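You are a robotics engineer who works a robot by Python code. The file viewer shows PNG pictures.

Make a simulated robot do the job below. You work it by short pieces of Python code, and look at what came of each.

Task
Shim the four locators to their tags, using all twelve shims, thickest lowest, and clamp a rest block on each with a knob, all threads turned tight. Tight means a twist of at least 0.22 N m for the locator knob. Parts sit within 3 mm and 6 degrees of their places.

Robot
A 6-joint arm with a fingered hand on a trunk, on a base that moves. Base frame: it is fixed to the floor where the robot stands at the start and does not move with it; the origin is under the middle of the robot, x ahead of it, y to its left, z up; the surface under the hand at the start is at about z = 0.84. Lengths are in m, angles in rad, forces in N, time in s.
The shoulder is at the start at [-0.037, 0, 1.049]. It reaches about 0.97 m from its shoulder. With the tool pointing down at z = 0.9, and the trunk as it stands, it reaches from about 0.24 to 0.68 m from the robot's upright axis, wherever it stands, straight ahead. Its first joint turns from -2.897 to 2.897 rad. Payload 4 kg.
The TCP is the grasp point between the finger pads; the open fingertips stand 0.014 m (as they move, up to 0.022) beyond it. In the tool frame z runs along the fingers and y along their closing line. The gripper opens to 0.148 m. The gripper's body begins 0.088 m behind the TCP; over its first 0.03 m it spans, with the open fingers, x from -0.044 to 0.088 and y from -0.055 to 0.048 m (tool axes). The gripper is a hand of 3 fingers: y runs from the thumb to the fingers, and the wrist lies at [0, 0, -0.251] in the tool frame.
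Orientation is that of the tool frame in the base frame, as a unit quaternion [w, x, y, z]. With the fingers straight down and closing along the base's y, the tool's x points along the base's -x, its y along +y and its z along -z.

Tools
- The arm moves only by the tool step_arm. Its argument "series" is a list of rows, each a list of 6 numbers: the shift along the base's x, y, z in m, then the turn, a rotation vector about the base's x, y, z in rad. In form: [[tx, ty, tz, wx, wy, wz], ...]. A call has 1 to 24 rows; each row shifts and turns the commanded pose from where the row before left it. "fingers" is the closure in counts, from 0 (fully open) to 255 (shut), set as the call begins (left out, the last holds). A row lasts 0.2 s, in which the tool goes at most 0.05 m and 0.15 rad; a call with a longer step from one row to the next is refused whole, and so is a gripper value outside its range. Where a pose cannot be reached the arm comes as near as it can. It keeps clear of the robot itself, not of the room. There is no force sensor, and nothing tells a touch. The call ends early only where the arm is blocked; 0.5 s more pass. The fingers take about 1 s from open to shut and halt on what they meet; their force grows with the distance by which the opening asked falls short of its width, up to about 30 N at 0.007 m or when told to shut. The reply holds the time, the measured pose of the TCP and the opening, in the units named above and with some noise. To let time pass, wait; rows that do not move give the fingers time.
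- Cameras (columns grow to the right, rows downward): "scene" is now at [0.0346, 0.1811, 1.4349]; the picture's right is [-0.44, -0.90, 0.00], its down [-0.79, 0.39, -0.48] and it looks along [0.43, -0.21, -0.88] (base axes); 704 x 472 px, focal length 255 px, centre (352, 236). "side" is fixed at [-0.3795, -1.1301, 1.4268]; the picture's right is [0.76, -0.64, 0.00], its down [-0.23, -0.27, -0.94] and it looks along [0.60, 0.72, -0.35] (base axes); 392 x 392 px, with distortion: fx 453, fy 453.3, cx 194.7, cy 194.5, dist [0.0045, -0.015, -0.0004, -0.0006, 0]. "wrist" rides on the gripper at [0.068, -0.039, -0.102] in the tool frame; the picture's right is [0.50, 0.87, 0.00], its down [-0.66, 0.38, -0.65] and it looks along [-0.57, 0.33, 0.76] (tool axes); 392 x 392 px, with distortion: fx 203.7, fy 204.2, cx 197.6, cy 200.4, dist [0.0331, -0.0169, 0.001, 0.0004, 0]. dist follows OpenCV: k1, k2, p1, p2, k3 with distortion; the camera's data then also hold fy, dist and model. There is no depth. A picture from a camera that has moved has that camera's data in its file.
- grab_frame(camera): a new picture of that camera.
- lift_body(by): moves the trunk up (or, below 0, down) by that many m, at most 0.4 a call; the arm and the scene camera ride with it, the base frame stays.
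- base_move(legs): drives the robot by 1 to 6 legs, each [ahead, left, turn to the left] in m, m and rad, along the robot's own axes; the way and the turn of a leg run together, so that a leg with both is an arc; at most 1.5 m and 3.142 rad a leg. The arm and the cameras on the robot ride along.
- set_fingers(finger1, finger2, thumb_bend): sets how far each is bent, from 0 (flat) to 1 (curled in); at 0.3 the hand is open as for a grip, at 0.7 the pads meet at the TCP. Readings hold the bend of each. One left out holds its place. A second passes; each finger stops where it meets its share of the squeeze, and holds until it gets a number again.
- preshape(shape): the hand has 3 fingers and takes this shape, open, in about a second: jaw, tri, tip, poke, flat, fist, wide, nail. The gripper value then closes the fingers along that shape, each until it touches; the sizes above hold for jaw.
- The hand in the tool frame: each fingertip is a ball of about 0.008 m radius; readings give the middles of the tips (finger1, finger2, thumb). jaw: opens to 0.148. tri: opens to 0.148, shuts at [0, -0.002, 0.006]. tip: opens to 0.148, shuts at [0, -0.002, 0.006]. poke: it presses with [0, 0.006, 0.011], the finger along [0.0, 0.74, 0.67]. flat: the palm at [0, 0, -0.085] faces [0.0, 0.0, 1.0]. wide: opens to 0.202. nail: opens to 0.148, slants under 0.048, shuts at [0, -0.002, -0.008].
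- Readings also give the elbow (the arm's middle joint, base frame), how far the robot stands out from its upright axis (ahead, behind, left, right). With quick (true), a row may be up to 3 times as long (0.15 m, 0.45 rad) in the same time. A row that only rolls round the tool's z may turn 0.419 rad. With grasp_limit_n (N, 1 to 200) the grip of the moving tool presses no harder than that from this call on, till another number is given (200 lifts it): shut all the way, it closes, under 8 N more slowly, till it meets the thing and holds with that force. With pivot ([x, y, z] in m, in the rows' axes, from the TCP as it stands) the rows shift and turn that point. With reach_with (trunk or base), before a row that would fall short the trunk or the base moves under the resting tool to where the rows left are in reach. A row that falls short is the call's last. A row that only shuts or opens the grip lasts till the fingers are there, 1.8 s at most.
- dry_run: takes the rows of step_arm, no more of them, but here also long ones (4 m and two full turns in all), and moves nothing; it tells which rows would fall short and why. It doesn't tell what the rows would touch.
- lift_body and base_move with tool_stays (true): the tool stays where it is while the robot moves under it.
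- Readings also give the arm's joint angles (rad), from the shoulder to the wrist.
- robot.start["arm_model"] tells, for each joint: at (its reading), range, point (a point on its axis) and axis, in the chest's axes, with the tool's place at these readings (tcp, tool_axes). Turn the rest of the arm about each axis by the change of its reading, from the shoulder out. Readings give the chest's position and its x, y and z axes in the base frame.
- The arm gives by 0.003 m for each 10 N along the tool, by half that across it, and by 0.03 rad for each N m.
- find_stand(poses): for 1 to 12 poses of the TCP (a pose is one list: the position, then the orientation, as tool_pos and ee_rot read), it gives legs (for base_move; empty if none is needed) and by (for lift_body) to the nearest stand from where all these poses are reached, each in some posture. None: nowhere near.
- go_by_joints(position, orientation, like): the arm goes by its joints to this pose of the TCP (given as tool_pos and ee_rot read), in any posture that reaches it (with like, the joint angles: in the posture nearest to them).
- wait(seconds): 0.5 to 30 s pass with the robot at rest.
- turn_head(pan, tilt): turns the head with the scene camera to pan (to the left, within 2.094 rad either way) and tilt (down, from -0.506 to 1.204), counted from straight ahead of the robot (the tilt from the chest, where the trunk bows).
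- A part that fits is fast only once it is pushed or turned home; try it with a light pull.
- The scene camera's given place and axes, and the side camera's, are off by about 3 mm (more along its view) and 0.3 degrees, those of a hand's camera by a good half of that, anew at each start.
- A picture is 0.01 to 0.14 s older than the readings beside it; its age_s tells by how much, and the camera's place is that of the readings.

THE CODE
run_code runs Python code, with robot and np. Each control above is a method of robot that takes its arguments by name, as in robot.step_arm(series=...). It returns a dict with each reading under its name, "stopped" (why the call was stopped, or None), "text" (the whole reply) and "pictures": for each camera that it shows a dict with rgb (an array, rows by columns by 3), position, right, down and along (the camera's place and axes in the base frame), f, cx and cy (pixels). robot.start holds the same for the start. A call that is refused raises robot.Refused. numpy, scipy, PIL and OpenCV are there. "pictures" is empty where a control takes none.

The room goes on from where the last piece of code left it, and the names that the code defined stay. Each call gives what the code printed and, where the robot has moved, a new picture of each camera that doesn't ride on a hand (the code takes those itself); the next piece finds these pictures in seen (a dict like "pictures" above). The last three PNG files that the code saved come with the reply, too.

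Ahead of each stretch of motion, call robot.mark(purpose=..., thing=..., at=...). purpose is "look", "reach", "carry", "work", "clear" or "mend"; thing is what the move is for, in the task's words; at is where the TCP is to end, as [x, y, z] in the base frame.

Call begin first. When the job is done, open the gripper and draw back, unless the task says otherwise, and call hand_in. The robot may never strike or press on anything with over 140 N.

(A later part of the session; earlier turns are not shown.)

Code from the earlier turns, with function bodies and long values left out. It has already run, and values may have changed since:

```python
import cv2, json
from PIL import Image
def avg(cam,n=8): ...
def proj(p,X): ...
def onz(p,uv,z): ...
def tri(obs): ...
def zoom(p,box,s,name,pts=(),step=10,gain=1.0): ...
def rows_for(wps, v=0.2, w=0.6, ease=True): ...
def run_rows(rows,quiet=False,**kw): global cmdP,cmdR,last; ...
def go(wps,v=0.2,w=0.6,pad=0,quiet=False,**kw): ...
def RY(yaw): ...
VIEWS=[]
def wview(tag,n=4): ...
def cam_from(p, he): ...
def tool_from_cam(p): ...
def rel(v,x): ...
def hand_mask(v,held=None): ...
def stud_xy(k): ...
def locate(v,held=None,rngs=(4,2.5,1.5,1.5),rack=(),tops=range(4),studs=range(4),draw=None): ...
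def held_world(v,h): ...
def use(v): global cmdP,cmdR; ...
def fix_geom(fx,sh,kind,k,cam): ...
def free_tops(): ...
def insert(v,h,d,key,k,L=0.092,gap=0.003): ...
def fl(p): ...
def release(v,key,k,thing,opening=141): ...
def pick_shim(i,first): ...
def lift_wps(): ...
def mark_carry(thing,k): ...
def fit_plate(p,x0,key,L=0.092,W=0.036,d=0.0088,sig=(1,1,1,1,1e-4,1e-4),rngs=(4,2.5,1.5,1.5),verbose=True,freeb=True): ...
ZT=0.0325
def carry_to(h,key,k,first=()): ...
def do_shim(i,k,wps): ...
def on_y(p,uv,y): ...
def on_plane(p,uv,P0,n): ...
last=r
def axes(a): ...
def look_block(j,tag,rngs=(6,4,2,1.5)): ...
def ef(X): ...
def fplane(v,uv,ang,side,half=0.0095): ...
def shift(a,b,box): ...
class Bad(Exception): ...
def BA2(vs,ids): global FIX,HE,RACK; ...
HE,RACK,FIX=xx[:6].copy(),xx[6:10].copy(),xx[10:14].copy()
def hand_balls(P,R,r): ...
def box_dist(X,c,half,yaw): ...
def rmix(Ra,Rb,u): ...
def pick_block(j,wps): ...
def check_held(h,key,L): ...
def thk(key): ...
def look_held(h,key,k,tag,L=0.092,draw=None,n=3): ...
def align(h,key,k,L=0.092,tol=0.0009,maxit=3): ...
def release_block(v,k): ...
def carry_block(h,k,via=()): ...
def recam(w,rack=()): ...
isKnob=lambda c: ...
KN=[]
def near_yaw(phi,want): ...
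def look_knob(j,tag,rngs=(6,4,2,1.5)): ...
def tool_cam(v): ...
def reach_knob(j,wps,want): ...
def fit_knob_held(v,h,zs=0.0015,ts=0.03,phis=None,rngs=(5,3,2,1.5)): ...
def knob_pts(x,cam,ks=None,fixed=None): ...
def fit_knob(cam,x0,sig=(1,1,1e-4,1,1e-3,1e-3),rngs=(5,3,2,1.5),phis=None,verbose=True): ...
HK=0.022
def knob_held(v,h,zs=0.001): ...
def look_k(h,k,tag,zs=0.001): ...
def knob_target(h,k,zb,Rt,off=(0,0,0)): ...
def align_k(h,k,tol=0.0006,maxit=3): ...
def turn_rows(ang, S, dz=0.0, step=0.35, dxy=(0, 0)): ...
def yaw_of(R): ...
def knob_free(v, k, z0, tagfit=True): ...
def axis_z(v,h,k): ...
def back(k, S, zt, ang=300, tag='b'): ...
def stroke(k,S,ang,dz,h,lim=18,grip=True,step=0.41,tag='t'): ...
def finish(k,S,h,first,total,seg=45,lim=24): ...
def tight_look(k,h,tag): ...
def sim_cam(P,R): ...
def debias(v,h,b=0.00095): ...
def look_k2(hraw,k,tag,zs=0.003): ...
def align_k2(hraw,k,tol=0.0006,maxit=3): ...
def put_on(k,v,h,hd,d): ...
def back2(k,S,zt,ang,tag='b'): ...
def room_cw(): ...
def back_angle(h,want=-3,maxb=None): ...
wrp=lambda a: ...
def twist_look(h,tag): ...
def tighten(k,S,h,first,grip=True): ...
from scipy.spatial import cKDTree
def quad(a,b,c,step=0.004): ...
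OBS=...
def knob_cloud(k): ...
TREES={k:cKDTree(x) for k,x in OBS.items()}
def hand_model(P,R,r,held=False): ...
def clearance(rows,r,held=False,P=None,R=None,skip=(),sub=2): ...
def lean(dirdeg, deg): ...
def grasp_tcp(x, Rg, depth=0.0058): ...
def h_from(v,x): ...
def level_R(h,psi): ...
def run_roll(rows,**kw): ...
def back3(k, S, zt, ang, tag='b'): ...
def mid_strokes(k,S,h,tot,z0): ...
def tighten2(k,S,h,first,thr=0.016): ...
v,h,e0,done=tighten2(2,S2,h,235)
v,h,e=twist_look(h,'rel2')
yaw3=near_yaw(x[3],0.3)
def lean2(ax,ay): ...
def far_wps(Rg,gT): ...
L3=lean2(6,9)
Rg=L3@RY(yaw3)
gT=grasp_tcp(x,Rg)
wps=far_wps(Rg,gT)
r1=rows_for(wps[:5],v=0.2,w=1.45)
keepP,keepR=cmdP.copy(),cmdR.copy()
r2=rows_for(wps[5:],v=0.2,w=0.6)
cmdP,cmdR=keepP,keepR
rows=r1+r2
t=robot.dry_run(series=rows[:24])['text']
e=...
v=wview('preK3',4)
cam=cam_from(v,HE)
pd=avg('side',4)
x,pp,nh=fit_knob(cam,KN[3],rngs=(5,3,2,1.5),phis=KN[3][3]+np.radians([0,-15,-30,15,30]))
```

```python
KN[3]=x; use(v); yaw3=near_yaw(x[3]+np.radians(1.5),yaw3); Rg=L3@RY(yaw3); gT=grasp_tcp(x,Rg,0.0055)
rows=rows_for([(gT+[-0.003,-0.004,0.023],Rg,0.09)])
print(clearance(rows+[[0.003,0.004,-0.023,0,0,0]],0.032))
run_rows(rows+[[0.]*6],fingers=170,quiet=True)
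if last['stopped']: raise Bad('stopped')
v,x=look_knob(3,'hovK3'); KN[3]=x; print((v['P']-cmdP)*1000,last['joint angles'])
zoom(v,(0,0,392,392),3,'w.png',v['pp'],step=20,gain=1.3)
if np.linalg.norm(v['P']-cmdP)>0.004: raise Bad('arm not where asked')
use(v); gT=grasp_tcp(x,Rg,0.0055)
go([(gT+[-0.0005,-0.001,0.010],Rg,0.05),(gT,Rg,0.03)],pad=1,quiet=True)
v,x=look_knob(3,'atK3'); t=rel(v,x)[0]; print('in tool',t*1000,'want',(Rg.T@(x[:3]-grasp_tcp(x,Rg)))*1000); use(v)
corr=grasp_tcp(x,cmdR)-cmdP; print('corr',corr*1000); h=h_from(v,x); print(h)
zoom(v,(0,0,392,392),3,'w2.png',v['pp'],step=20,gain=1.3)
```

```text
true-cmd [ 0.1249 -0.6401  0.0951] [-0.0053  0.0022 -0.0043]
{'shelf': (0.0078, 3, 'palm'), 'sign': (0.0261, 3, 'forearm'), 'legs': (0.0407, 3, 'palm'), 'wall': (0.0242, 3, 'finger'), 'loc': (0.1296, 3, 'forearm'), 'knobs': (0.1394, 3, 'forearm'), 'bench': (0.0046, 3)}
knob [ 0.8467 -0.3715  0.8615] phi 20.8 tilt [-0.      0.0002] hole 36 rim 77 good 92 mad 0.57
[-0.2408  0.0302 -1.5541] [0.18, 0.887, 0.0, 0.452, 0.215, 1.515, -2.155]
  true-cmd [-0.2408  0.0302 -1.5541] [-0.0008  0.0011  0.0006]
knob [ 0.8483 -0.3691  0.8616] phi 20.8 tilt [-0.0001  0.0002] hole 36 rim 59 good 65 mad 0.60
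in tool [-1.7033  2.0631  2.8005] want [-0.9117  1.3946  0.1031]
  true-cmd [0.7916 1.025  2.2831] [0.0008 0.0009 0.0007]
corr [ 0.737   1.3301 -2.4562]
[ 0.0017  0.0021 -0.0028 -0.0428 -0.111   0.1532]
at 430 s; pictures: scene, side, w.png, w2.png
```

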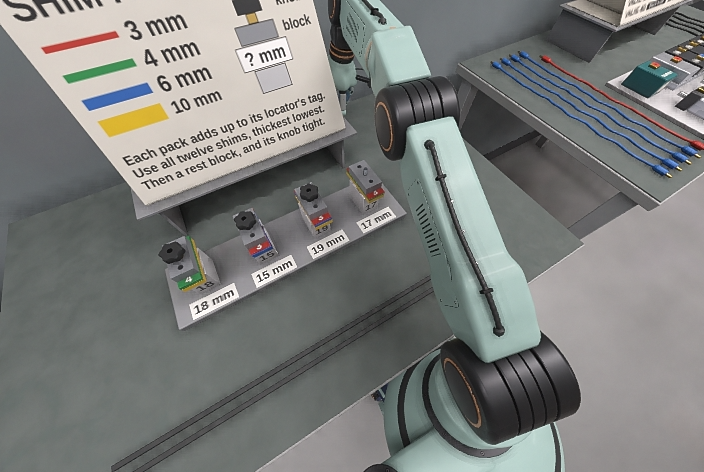

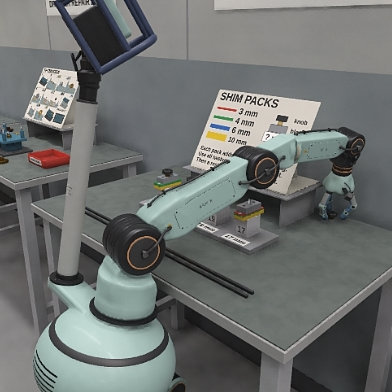

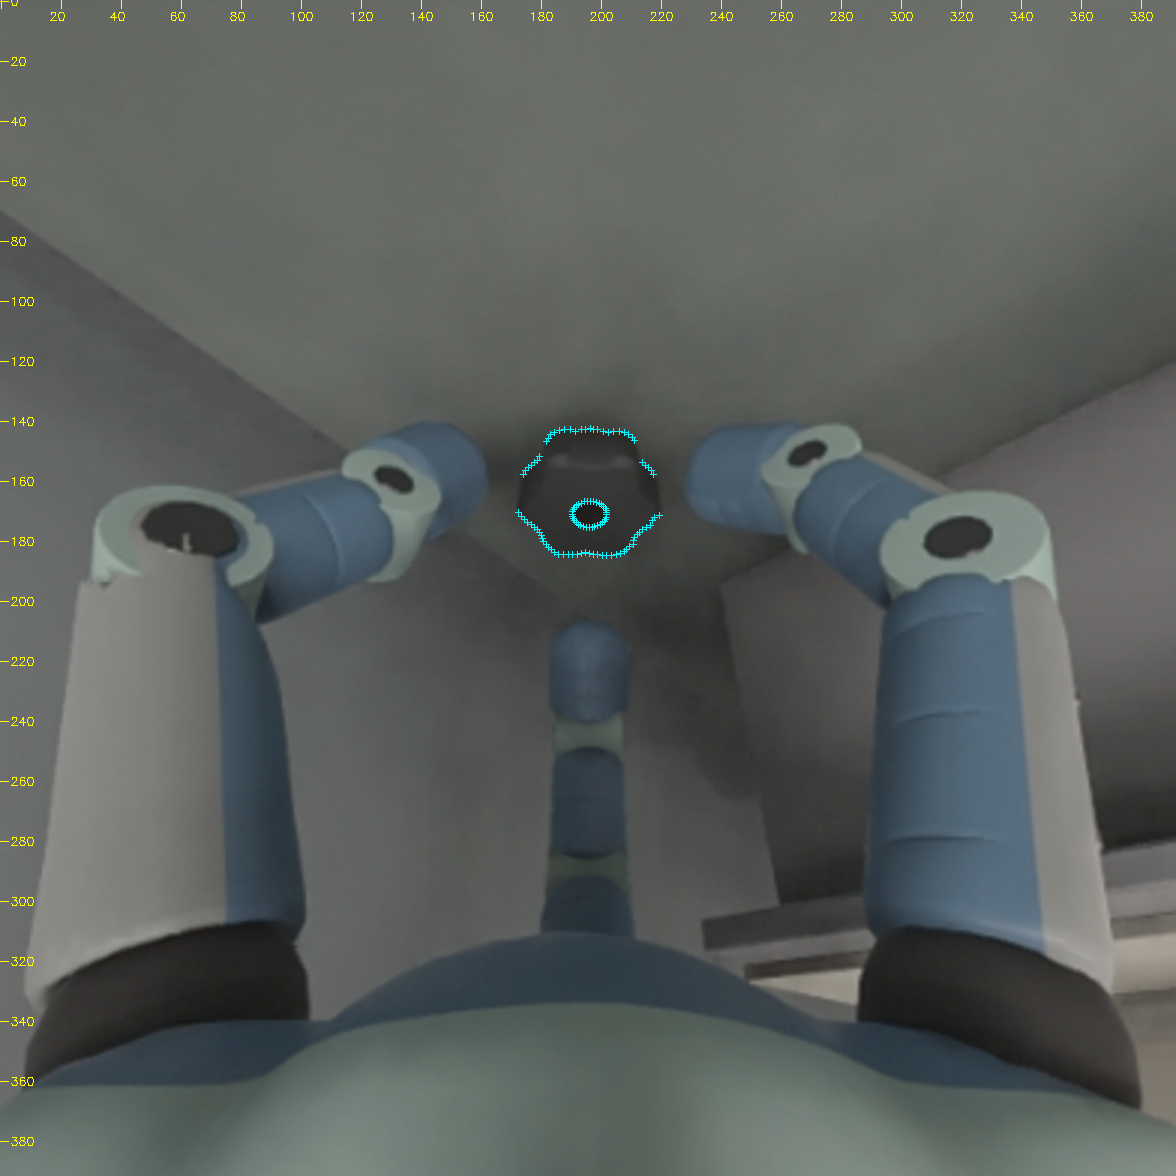

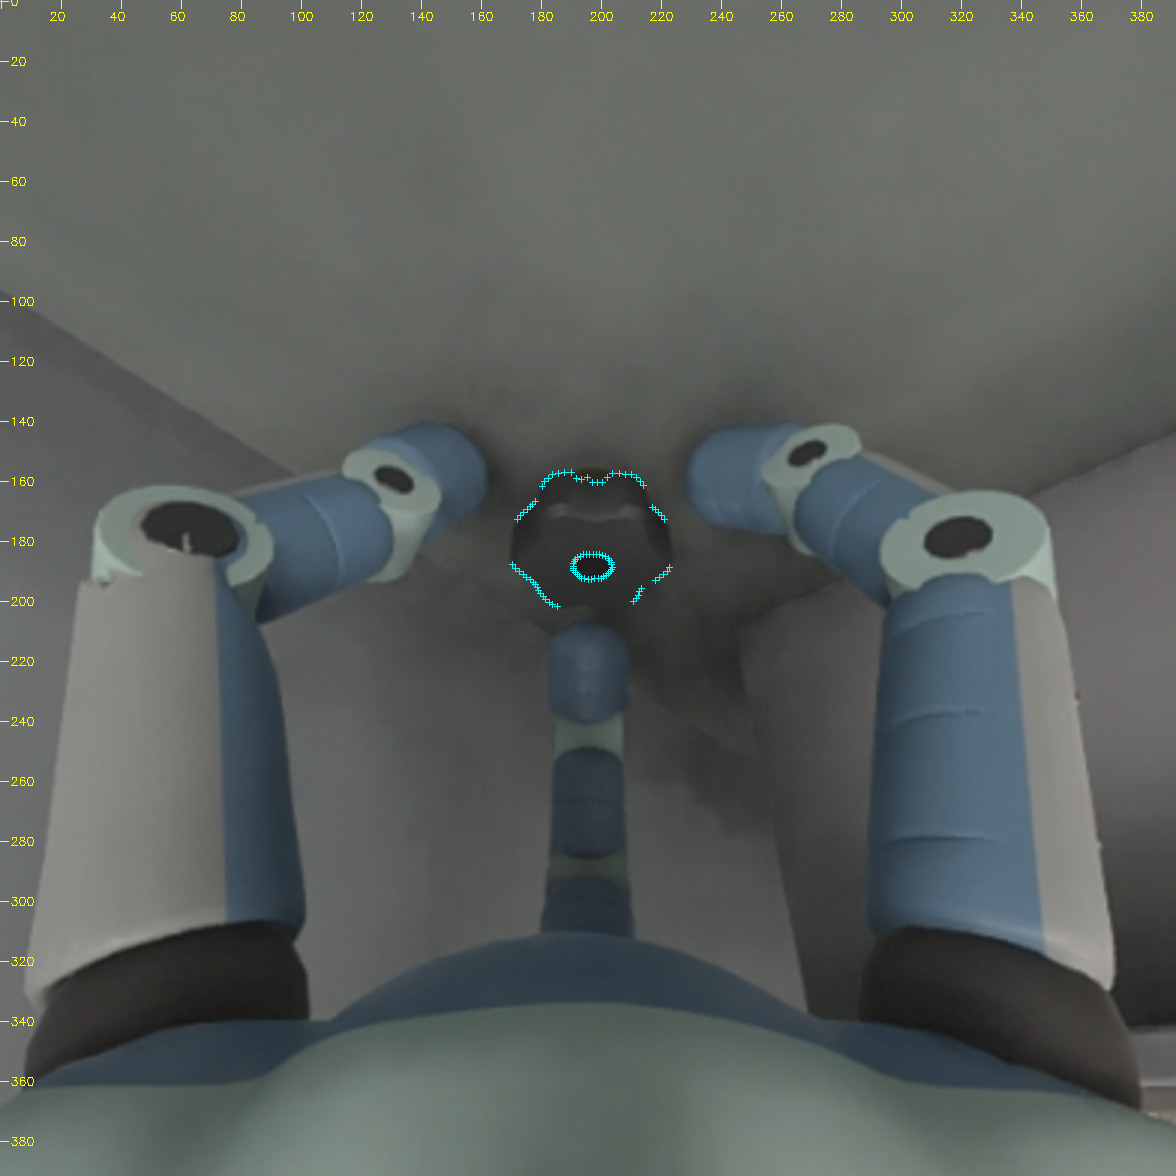

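```python
w=wview('atK3b',6); hand_mask(w); w['P'],w['R']=tool_from_cam(w)
hh,pp,nh=fit_knob_held(w,h,zs=0.01,ts=0.003); hd=debias(w,hh); print(hd*1000)
c,Rw=held_world(w,hd); print(c)
xx=np.r_[c,x[3:]]; corr2=grasp_tcp(xx,cmdR,0.0066)-cmdP; corr1=grasp_tcp(x,cmdR,0.0066)-cmdP; print(corr1*1000,corr2*1000)
zoom(w,(140,130,260,240),8,'w.png',pp,gain=1.6)
```

```text
knob [ 0.0008  0.0016 -0.0014] phi -2.2 tilt [-0.1112  0.1538] hole 36 rim 69 good 84 mad 0.43
[   0.2797    1.2664   -0.6153  -38.8536 -111.2115  153.7517]
[ 0.8471 -0.3707  0.8635]
[ 0.737   1.3301 -3.2562] [-0.4663 -0.2825 -1.4154]
at 430 s; pictures: w.png
```

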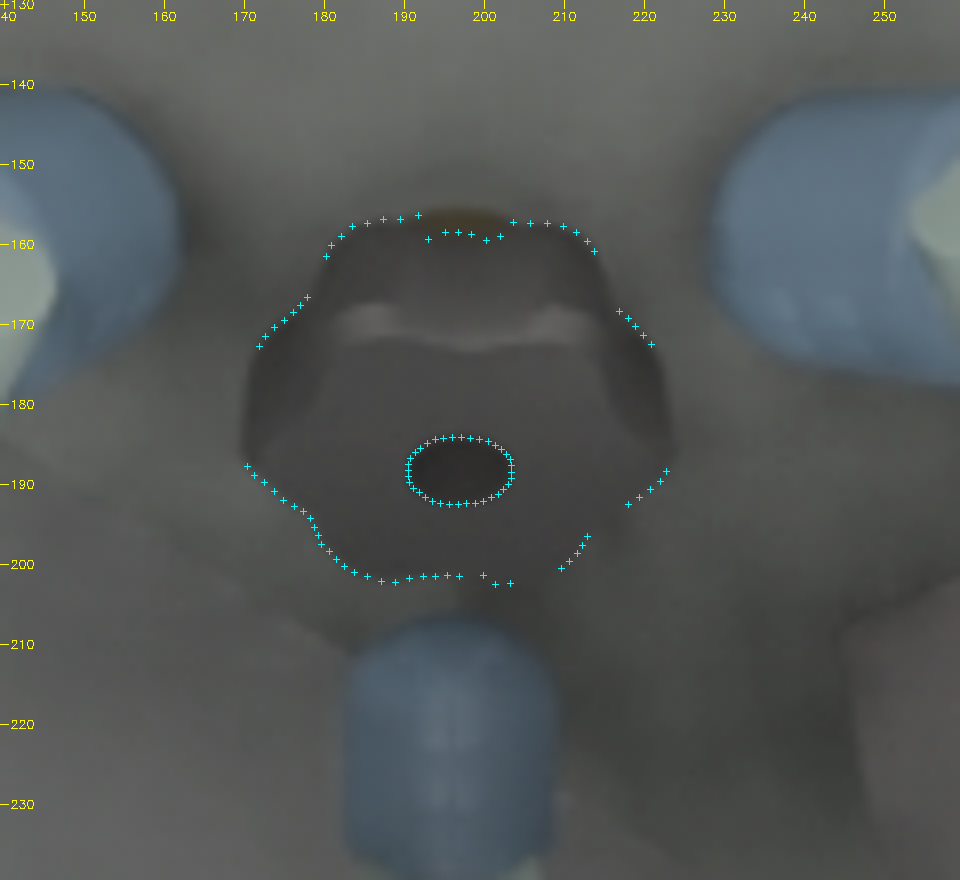

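```python
run_rows([[0,0,-0.0016,0,0,0]],quiet=True)
run_rows([[0.]*6],quiet=True,fingers=235,grasp_limit_n=18)
w=wview('gripK3',4); hand_mask(w); w['P'],w['R']=tool_from_cam(w)
hh,pp,nh=fit_knob_held(w,hh+[0,0,0.002,0,0,0],zs=0.004,ts=0.08); hd=debias(w,hh); print(hd*1000,last['fingertips'],last['gripper_width'])
zoom(w,(140,130,260,240),8,'w.png',pp,gain=1.6)
if nh<24 or np.hypot(*hd[4:])>0.26 or not -0.002<hd[2]<0.0055: raise Bad('poor grip')
robot.mark(purpose='carry',thing='fourth knob to the 17 mm locator',at=fl(stud_xy(3)+[0,0,0.044]))
go([(cmdP+[-0.001,-0.002,0.008],cmdR,0.04),(cmdP+[-0.025,-0.028,0.02],cmdR,0.1)],quiet=True)
v=wview('heldK3',5); hand_mask(v); v['P'],v['R']=tool_from_cam(v)
hh,pp,nh=fit_knob_held(v,hh,zs=0.004,ts=0.06); hd=debias(v,hh); print(hd*1000,last['fingertips'])
zoom(v,(140,130,260,240),8,'w2.png',pp,gain=1.6)
```

```text
knob [0.0005 0.0017 0.0008] phi -5.6 tilt [-0.0882  0.0841] hole 36 rim 58 good 72 mad 0.43
[  0.0179   1.4567   1.5916 -97.6435 -88.1856  84.1458] [[0.0196, 0.0112, 0.0049], [-0.0202, 0.0111, 0.006], [-0.0007, -0.0207, 0.0049]] 0.031
knob [0.0004 0.0017 0.001 ] phi -6.5 tilt [-0.0879  0.0834] hole 36 rim 60 good 77 mad 0.51
[  -0.0916    1.3597    1.7572 -113.1141  -87.9116   83.3907] [[0.0196, 0.0112, 0.0049], [-0.0202, 0.0111, 0.006], [-0.0007, -0.0207, 0.0049]]
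at 432 s; pictures: scene, side, w.png, w2.png
```

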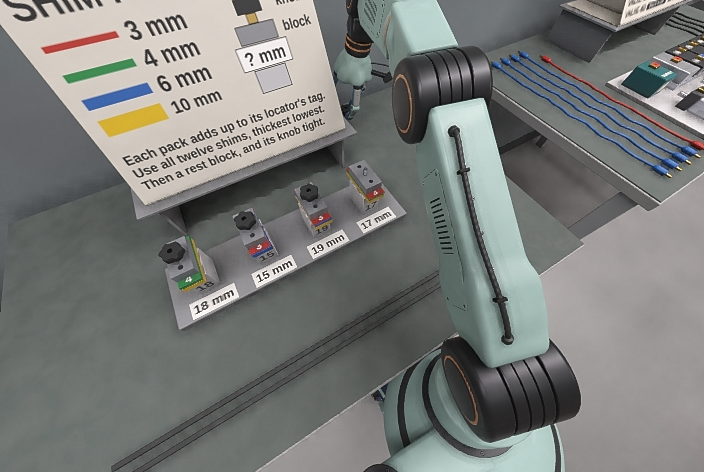

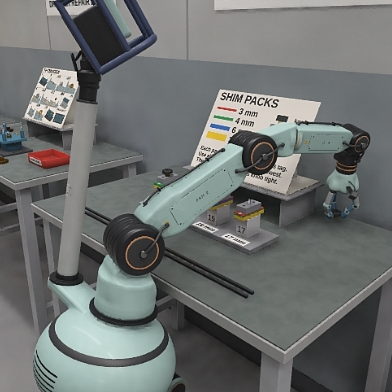

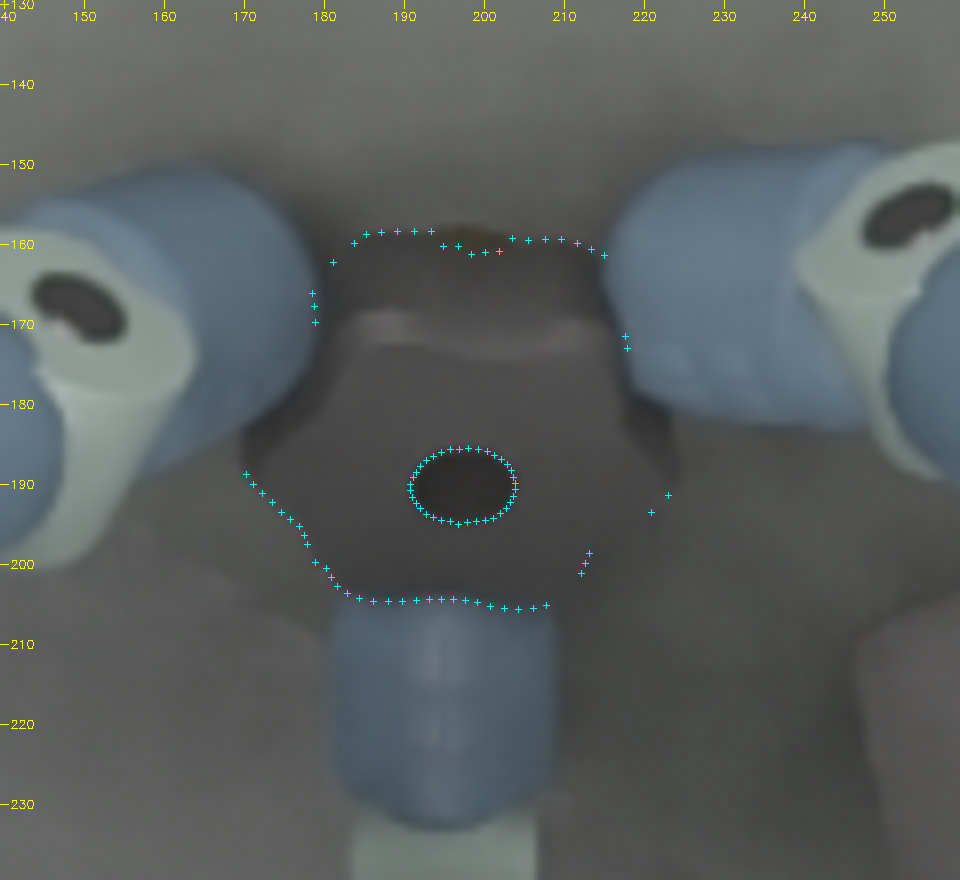

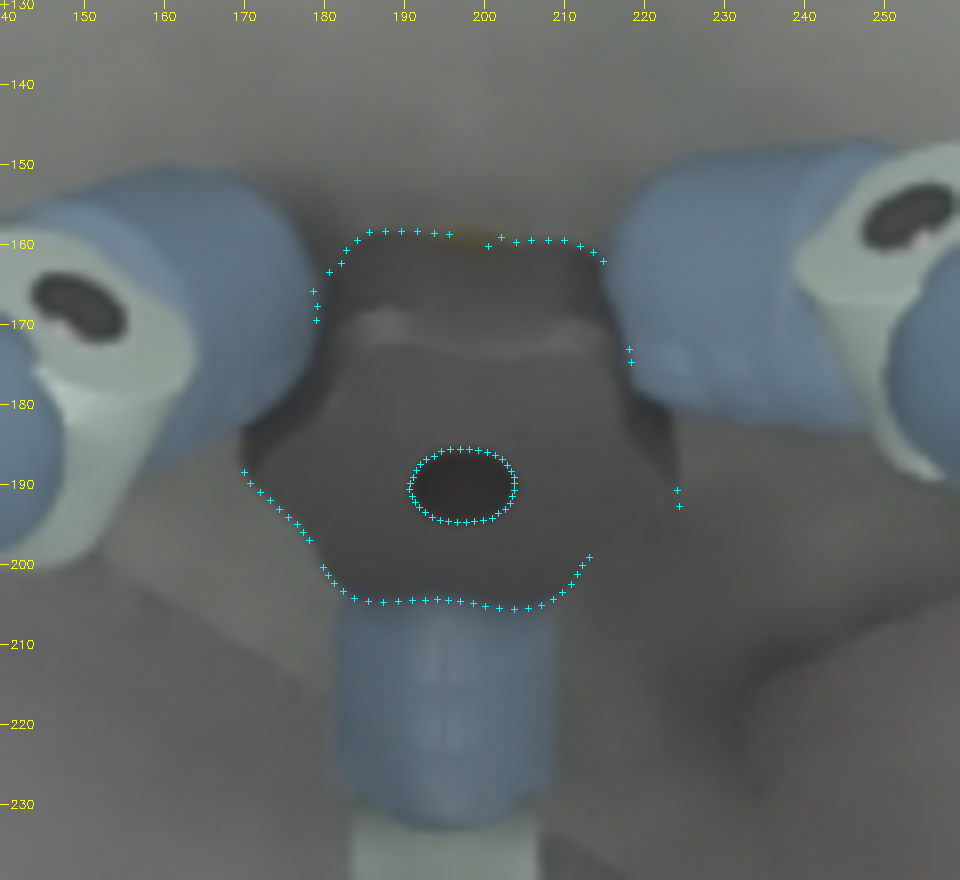

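```python
h=hh
Rt=level_R(hd,1.18); T=knob_target(hd,3,ZT+0.007,Rt)
rows=rows_for([(np.array([0.74,-0.45,0.915]),level_R(hd,0.45)),(np.array([0.62,-0.455,0.975]),level_R(hd,0.75)),(np.array([0.555,-0.39,1.012]),level_R(hd,1.0)),(T+[0.003,-0.012,0.018],Rt,0.16),(T+[0,0,0.008],Rt,0.09),(T,Rt,0.05)],v=0.18,w=0.7)
t=robot.dry_run(series=rows)['text']; print(len(rows),t[:100]); cl=clearance(rows,0.023,held=True); print(cl)
assert 'every row' in t and min(x[0] for k_,x in cl.items() if k_!='knobs')>0.01
run_rows(rows+[[0.]*6])
if last['stopped']: raise Bad('stopped')
v,h,hd,d,tilt=look_k2(h,3,'hovK3s')
zoom(v,(0,0,392,330),3,'w.png',np.concatenate([o[3] for o in v['F']]+[v['pp']]),step=20)
```

```text
14 every row is in reach
fingertips at the last pose, as now bent (base frame): [[0.505, -0.318, 0.987]
{'shelf': (0.0272, 0, 'finger'), 'sign': (0.0663, 0, 'forearm'), 'legs': (0.0613, 0, 'finger'), 'wall': (0.0641, 0, 'palm'), 'loc': (0.0187, 13, 'held'), 'knobs': (0.0037, 13, 'held'), 'bench': (0.025, 0)}
t 435.7 p [ 0.5237 -0.3039  0.9922] rv [ 0.1253 -0.0361  1.1828] w 0.031 stop None | err [ 0.7035 -1.0426 -1.7772] 
   tips [[0.0196, 0.0112, 0.0049], [-0.0177, 0.0114, 0.0052], [-0.0007, -0.0207, 0.0049]] q [0.096, -0.145, 0.0, 1.836, 0.138, 1.286, -2.892]
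knob [0.0007 0.0018 0.0008] phi -7.0 tilt [-0.0815  0.064 ] hole 36 rim 66 good 67 mad 0.55
locate dn [-0.1033 -0.4119  0.0035 -0.0039  0.0481  0.0448] [('tag', 1, 11), ('tag', 3, 45)] mad 0.20
  hub vs stud mm: e 0.67 f 0.06; over block 21.6; tilt [ 0.0181 -0.0026] q7 -2.892
at 436 s; pictures: scene, side, w.png
```

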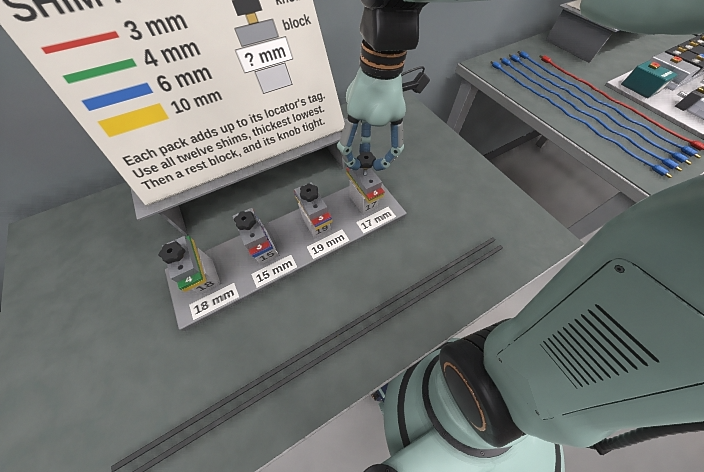

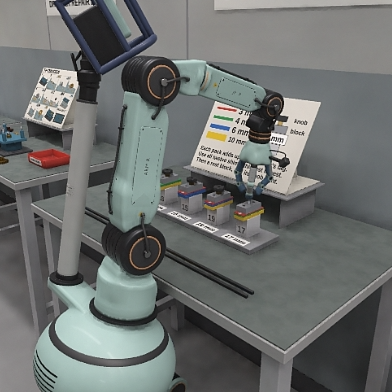

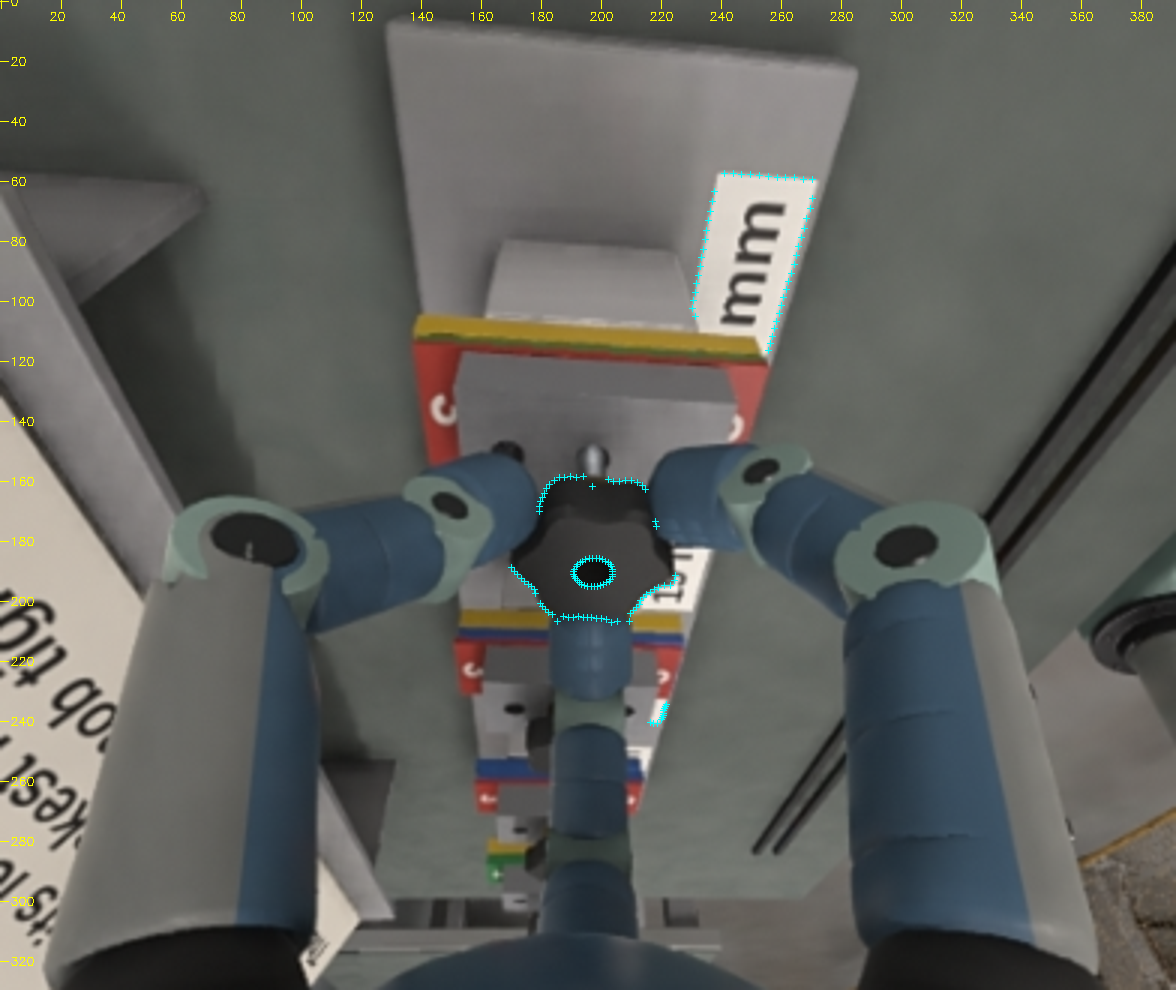

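```python
use(v)
hm=hd.copy(); hm[4:6]=(hd[4:6]+np.array([-0.088,0.0834]))/2
Rt=level_R(hm,1.14); off=(d[0]*0.25,d[1]*0.25,0)
go([(knob_target(hm,3,ZT+0.002,Rt,off),Rt,0.03)],pad=1,quiet=True)
v,h,hd,d,tilt=look_k2(h,3,'hovK3t')
if np.hypot(*d[:2])>0.0012: raise Bad('not aligned')
v,h,hd,d=put_on(3,v,h,hd,d)
print(last["joints allow a turn about the tool's z of"],hd)
```

```text
true-cmd [ 0.6168 -0.6163  0.3601] [-0.0016  0.0002  0.0039]
knob [0.0006 0.0017 0.0008] phi -7.5 tilt [-0.0869  0.0549] hole 36 rim 65 good 74 mad 0.45
locate dn [-1.3767 -0.8081  0.0072  0.0659  0.0266  0.5253] [('tag', 0, 15), ('tag', 1, 9), ('tag', 3, 47)] mad 0.28
  hub vs stud mm: e -0.23 f -0.39; over block 16.9; tilt [ 0.0255 -0.0108] q7 -2.854
  true-cmd [-0.6101 -0.9078  0.3297] [ 0.0112  0.0001 -0.0025]
knob [0.0006 0.0017 0.0009] phi -7.5 tilt [-0.0905  0.051 ] hole 36 rim 65 good 72 mad 0.44
locate dn [-0.4417 -0.5199  1.5403 -0.0018  0.052  -0.3588] [('tag', 0, 16), ('tag', 1, 7), ('tag', 3, 48)] mad 0.27
  hub vs stud mm: e 0.52 f 0.01; over block 10.7; tilt [ 0.0244 -0.0165] q7 -2.857
  P-cmd [0.4187 0.2221 0.1767]
  true-cmd [0.4187 0.2221 0.1767] [-0.0026 -0.0007  0.0026]
knob [0.0008 0.0017 0.0014] phi -6.8 tilt [-0.0776  0.0577] hole 36 rim 69 good 78 mad 0.56
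locate dn [-0.0102 -1.4685 -0.326  -0.1137 -0.0119 -1.0596] [('tag', 0, 17), ('tag', 2, 13), ('tag', 3, 45)] mad 0.27
  hub vs stud mm: e 0.46 f 0.21; over block 5.9; tilt [ 0.0215 -0.0038] q7 -2.85
  P-cmd [0.0831 0.1345 1.5611] axis z 45.61
[5.76, -0.175] [ 0.0003  0.0014  0.0021 -0.1185 -0.0776  0.0577]
at 438 s; pictures: scene, side
```

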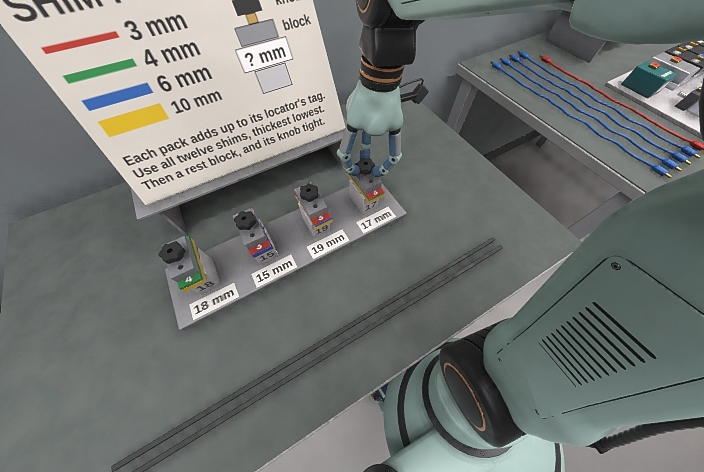

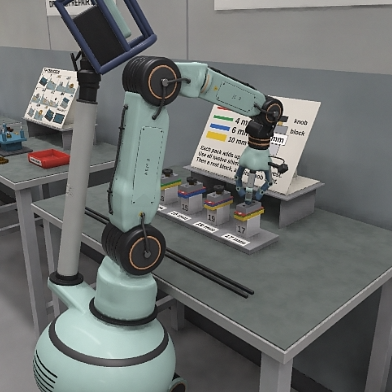

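```python
S3=cmdP+np.r_[(stud_xy(3)-v['P'])[:2],0]
robot.mark(purpose='work',thing='screw the knob down on the 17 mm locator',at=fl(cmdP+[0,0,-0.004]))
a=min(322,room_cw()); rows=turn_rows(-np.radians(a),S3,dz=-0.001,step=0.33)
t=robot.dry_run(series=rows)['text']; print(t[:120],clearance(rows,0.023)); assert 'every row' in t,t
run_roll(rows+[[0.]*6]); tot=a; z0=0.0455
if last['stopped']: raise Bad('stopped')
v,h,e=twist_look(h,'t3a'); print((v['P']-cmdP)*1000)
zk=FIX[2]+z0-tot/360*0.00125
v,h,z=back3(3,S3,zk-0.0012,316); print('expected z %.2f'%((zk-FIX[2])*1000))
```

```text
every row is in reach
fingertips at the last pose, as now bent (base frame): [[0.516, -0.323, 0.967], [0.507, -0.286, 0. {'shelf': (0.0752, 17, 'finger'), 'sign': (0.0696, 15, 'cam'), 'legs': (0.0939, 17, 'finger'), 'wall': (0.2673, 15, 'cam'), 'loc': (0.0074, 16, 'finger'), 'knobs': (0.014, 9, 'finger'), 'bench': (0.1196, 17)}
knob [0.0009 0.0017 0.0019] phi -8.9 tilt [-0.0825  0.0622] hole 36 rim 65 good 83 mad 0.40
   lag -8.9 world phi 33.9 yaw-cmd -0.0051 q7 2.829
[-1.3255  1.0019  1.2135]
knob [0.0011 0.0001 0.002 ] phi -24.6 tilt [-0.0001  0.    ] hole 36 rim 71 good 104 mad 0.34
locate dn [-1.4013 -0.4581  0.6783  0.1385  0.0247  1.6792] [('tag', 0, 44), ('tag', 1, 36), ('tag', 2, 32), ('tag', 3, 50)] mad 0.46
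  free knob vs stud [ 0.163   0.4446 44.8404] axis z 45.42 miss 0.15 P-cmd [-1.2098 -0.1752 -0.3159] q7 -2.611
expected z 44.38
at 446 s; pictures: scene, side
```

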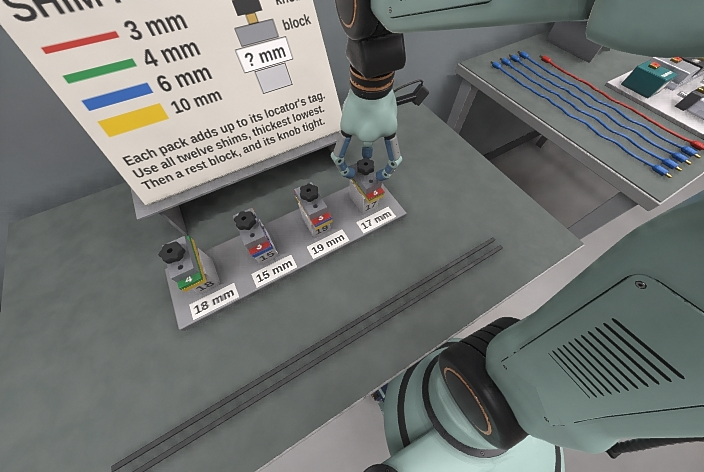

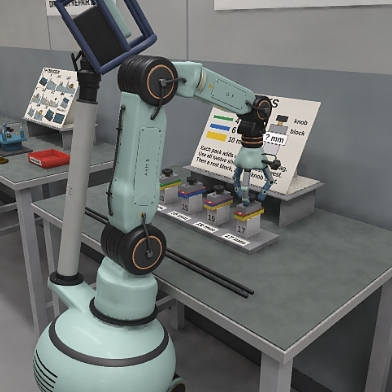

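```python
zprev=z
a=min(322,room_cw()); v,h=stroke(3,S3,a,-0.0015,h); tot+=a
maxb=np.degrees(last['joint angles'][6]+2.85)
v,h,z=back3(3,S3,FIX[2]+zprev-0.0011-0.0012,316); print('sank %.2f'%((zprev-z)*1000),tot)
zoom(v,(0,0,392,330),3,'w.png',np.concatenate([o[3] for o in v['F']]+[v['pp']]),step=20)
```

```text
knob [0.0004 0.0002 0.0031] phi -21.2 tilt [-0.0044 -0.0023] hole 36 rim 64 good 87 mad 0.37
  after stroke: lag phi -21.2 yaw-cmd -0.0081 P-cmd [-0.6141 -0.1021 -1.0601] q7 2.896 w 0.0287 [0.63, 0.63, 0.62]
knob [0.001  0.0004 0.0002] phi 22.7 tilt [0.0002 0.0004] hole 36 rim 71 good 102 mad 0.28
locate dn [-0.8923 -0.1957  2.4357  0.1105  0.0273  1.5683] [('tag', 0, 42), ('tag', 1, 33), ('tag', 2, 43), ('tag', 3, 49)] mad 0.44
  free knob vs stud [ 0.4537  0.3697 44.2716] axis z 44.76 miss 0.45 P-cmd [-0.647  -0.2832  0.9327] q7 -2.634
sank 0.66 636.611125306335
at 454 s; pictures: scene, side, w.png
```

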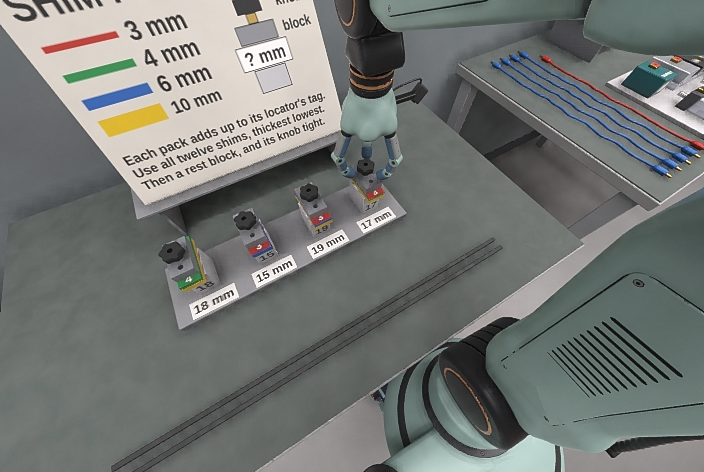

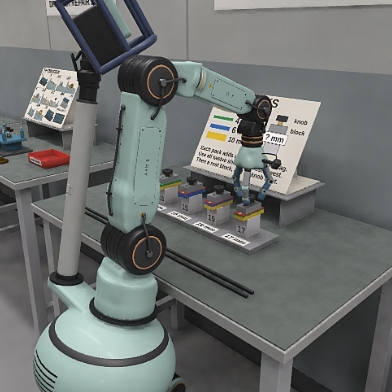

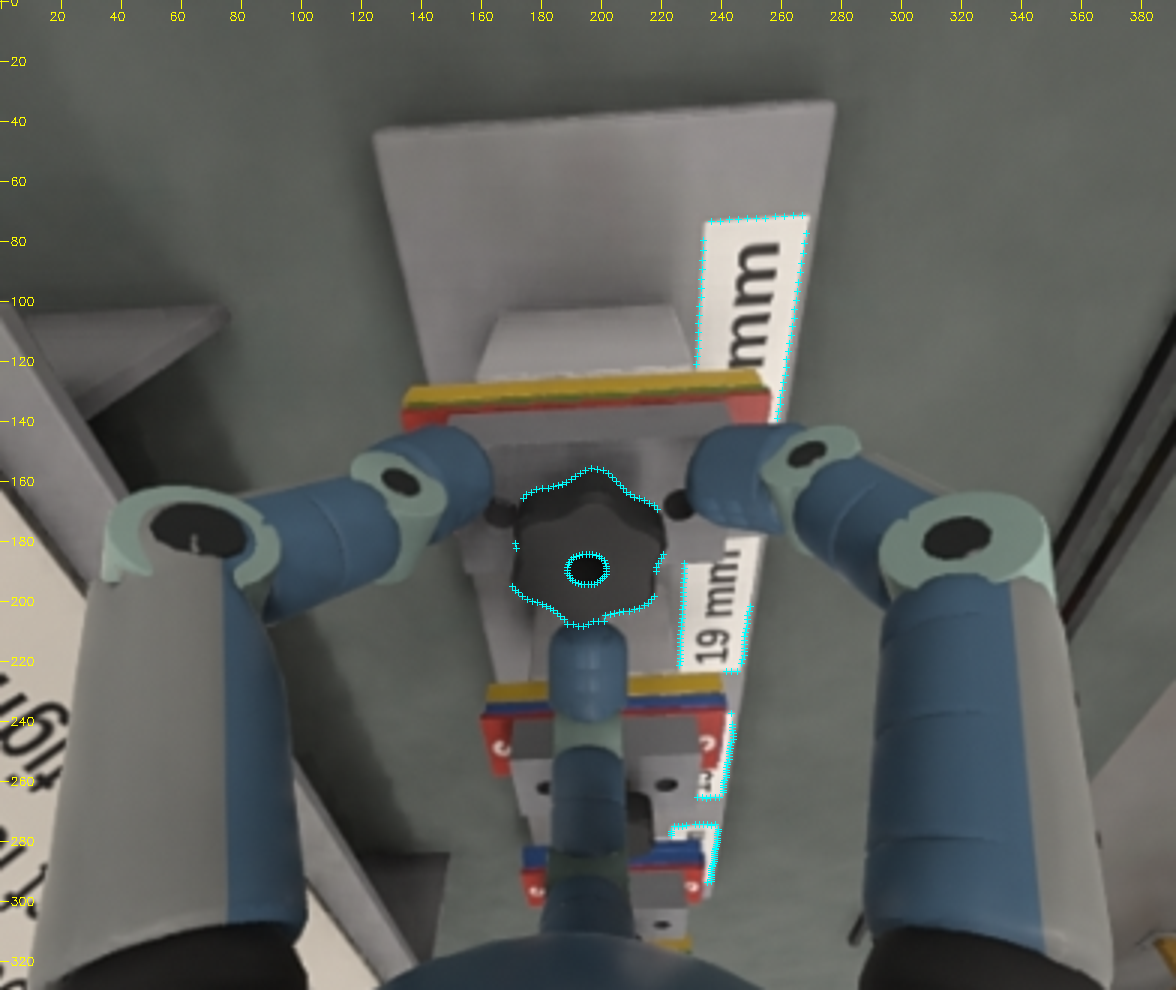

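```python
bs=[x for x in VIEWS if x['tag']=='b'][-2:]
def blob(img,c,r=7):
    g=img.astype(float).mean(2); x0,y0=int(round(c[0])),int(round(c[1])); s=8
    p=cv2.resize(g[y0-r:y0+r+1,x0-r:x0+r+1],None,fx=s,fy=s,interpolation=cv2.INTER_CUBIC)
    m=(p<(p.min()+np.percentile(p,70))/2).astype(np.uint8); n,lab=cv2.connectedComponents(m); iy,ix=np.unravel_index(p.argmin(),p.shape)
    ys,xs=np.nonzero(lab==lab[iy,ix]); return np.array([x0-r+(xs.mean()+0.5)/s-0.5,y0-r+(ys.mean()+0.5)/s-0.5])
for b in bs:
    kh=proj(b['cam'],held_world(b,b['h'])[0]); a=blob(b['rgb'],(167,171)); c=blob(b['rgb'],(226,168)); print(kh,a,c,kh-(a+c)/2)
Image.fromarray(np.hstack([zoom(b,(150,115,245,215),6,None,gain=1.4) for b in bs])).save('c.png')
```

```text
[194.7867 191.0709] [168.2938 172.6518] [226.4844 167.3938] [-2.6024 21.0481]
[195.2181 189.3896] [168.5314 171.479 ] [226.5145 167.3884] [-2.3049 19.9559]
at 454 s; pictures: c.png
```

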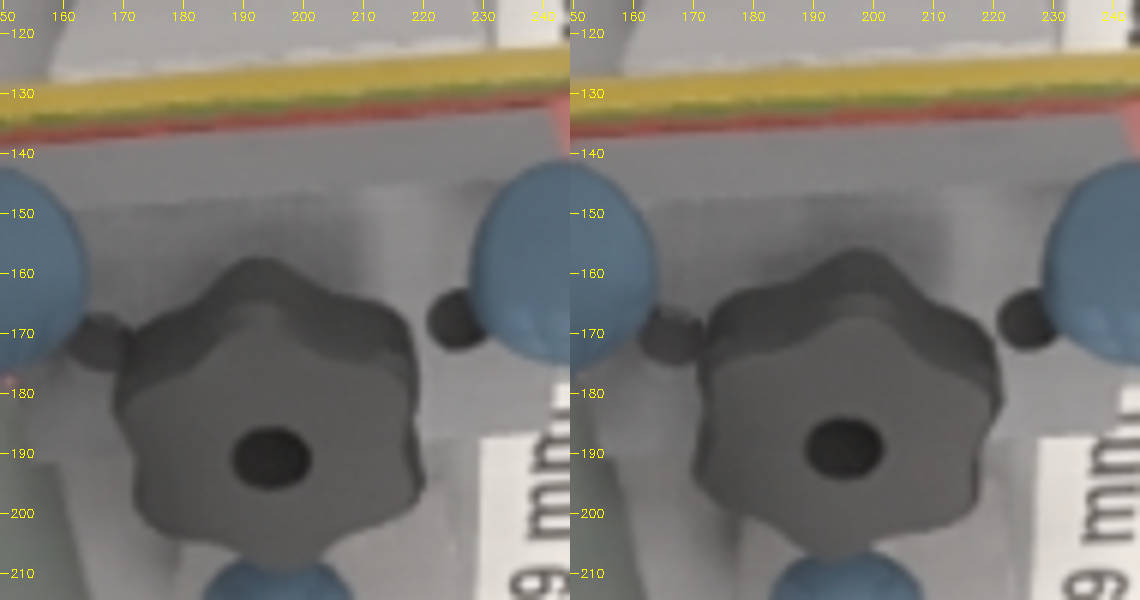

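```python
for i in range(2):
    a=min(322,room_cw()); v,h=stroke(3,S3,a,-0.0014,h); tot+=a
    maxb=np.degrees(last['joint angles'][6]+2.85); left=2-i
    tb=(np.degrees(h[3])+10)%60; tb+=60*np.floor((maxb*left-tb)/60); b=tb/left
    zk=FIX[2]+z0-tot/360*0.00125
    v,h,z=back3(3,S3,zk-0.0008,b); print('back %.0f expected z %.2f'%(b,(zk-FIX[2])*1000),'tot %.0f'%tot)
print(room_cw(),h)
```

```text
knob [0.     0.0004 0.0019] phi 21.2 tilt [0.0051 0.0038] hole 36 rim 61 good 84 mad 0.23
  after stroke: lag phi 21.2 yaw-cmd -0.0029 P-cmd [-0.4513  0.4942 -0.1918] q7 2.89 w 0.0302 [0.63, 0.63, 0.62]
knob [0.0009 0.0005 0.0011] phi 5.2 tilt [0.0003 0.0006] hole 36 rim 77 good 102 mad 0.33
locate dn [-0.092  -0.8247 -0.0804 -0.0093  0.0197  0.0746] [('tag', 0, 42), ('tag', 1, 35), ('tag', 2, 40), ('tag', 3, 49)] mad 0.56
  free knob vs stud [ 0.0209  0.2402 42.1406] axis z 42.45 miss 0.02 P-cmd [-0.8854 -0.4335 -0.3752] q7 -2.623
back 316 expected z 42.19 tot 953
knob [-0.      0.      0.0022] phi 8.3 tilt [ 0.0059 -0.0013] hole 36 rim 69 good 83 mad 0.37
  after stroke: lag phi 8.3 yaw-cmd -0.0065 P-cmd [-0.2948  0.1949 -1.2749] q7 2.883 w 0.0303 [0.63, 0.63, 0.62]
knob [0.0009 0.0003 0.0019] phi -10.1 tilt [-0.0002  0.0003] hole 36 rim 75 good 96 mad 0.36
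locate dn [-0.0706  0.0735  0.0489  0.4219  0.0309  2.2482] [('tag', 0, 26), ('tag', 1, 13), ('tag', 2, 39), ('tag', 3, 45)] mad 0.42
  free knob vs stud [ 0.1955  0.6006 41.1043] axis z 41.87 miss 0.22 P-cmd [-0.8658 -0.0725 -1.0664] q7 -2.676
back 318 expected z 41.10 tot 1268
318.3353509746854 [ 0.0009  0.0003  0.0019 -0.1761 -0.0002  0.0003]
at 471 s; pictures: scene, side
```

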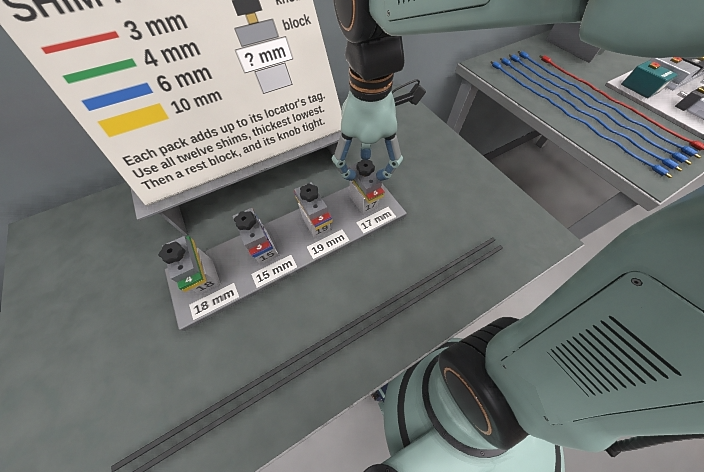

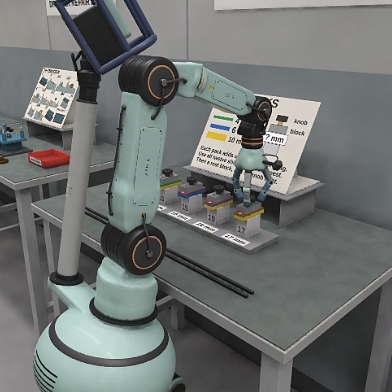

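```python
def tighten3(k,S,h,first,dz0,thr=0.016):
    ph0=h[3]; done=first
    run_rows([[0,0,dz0,0,0,0],[0.]*6]+turn_rows(-np.radians(first),S,dz=-first/360*0.00125,step=0.35)+[[0.]*6],quiet=True,fingers=255,grasp_limit_n=40)
    v,h,e=twist_look(h,'tw')
    while not last['stopped'] and room_cw()>4:
        lag=np.degrees(h[3]-ph0)%60; lag=lag-60 if lag>52 else lag
        if e>thr or lag>32: break
        a=min(40 if (e<0.002 and lag<5) else 28 if e<0.01 else 17,room_cw())
        run_rows(turn_rows(-np.radians(a),S,dz=-a/360*0.00125,step=0.18)+[[0.]*6],quiet=True); done+=a
        v,h,e=twist_look(h,'tw')
    print('turned',done); return v,h,e,done
v,h,e0,done=tighten3(3,S3,h,255,0.0006)
zoom(v,(120,70,280,240),6,'w.png',v['pp'])
```

```text
knob [-0.001   0.0006  0.0024] phi -2.8 tilt [0.0027 0.0027] hole 36 rim 67 good 84 mad 0.40
   lag -2.8 world phi 45.2 yaw-cmd -0.0036 q7 1.773
knob [-0.0003  0.0008  0.0025] phi 3.7 tilt [0.0064 0.001 ] hole 35 rim 64 good 88 mad 0.36
   lag 3.7 world phi 24.2 yaw-cmd 0.0059 q7 2.251
knob [-0.      0.0012  0.0026] phi 18.3 tilt [0.0046 0.0038] hole 36 rim 54 good 76 mad 0.36
   lag 18.3 world phi 11.1 yaw-cmd 0.0103 q7 2.733
knob [0.0001 0.0013 0.0025] phi 19.6 tilt [0.0019 0.0092] hole 36 rim 50 good 79 mad 0.31
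   lag 19.6 world phi 4.3 yaw-cmd 0.0171 q7 2.882
turned 319.4224795884231
at 478 s; pictures: scene, side, w.png
```

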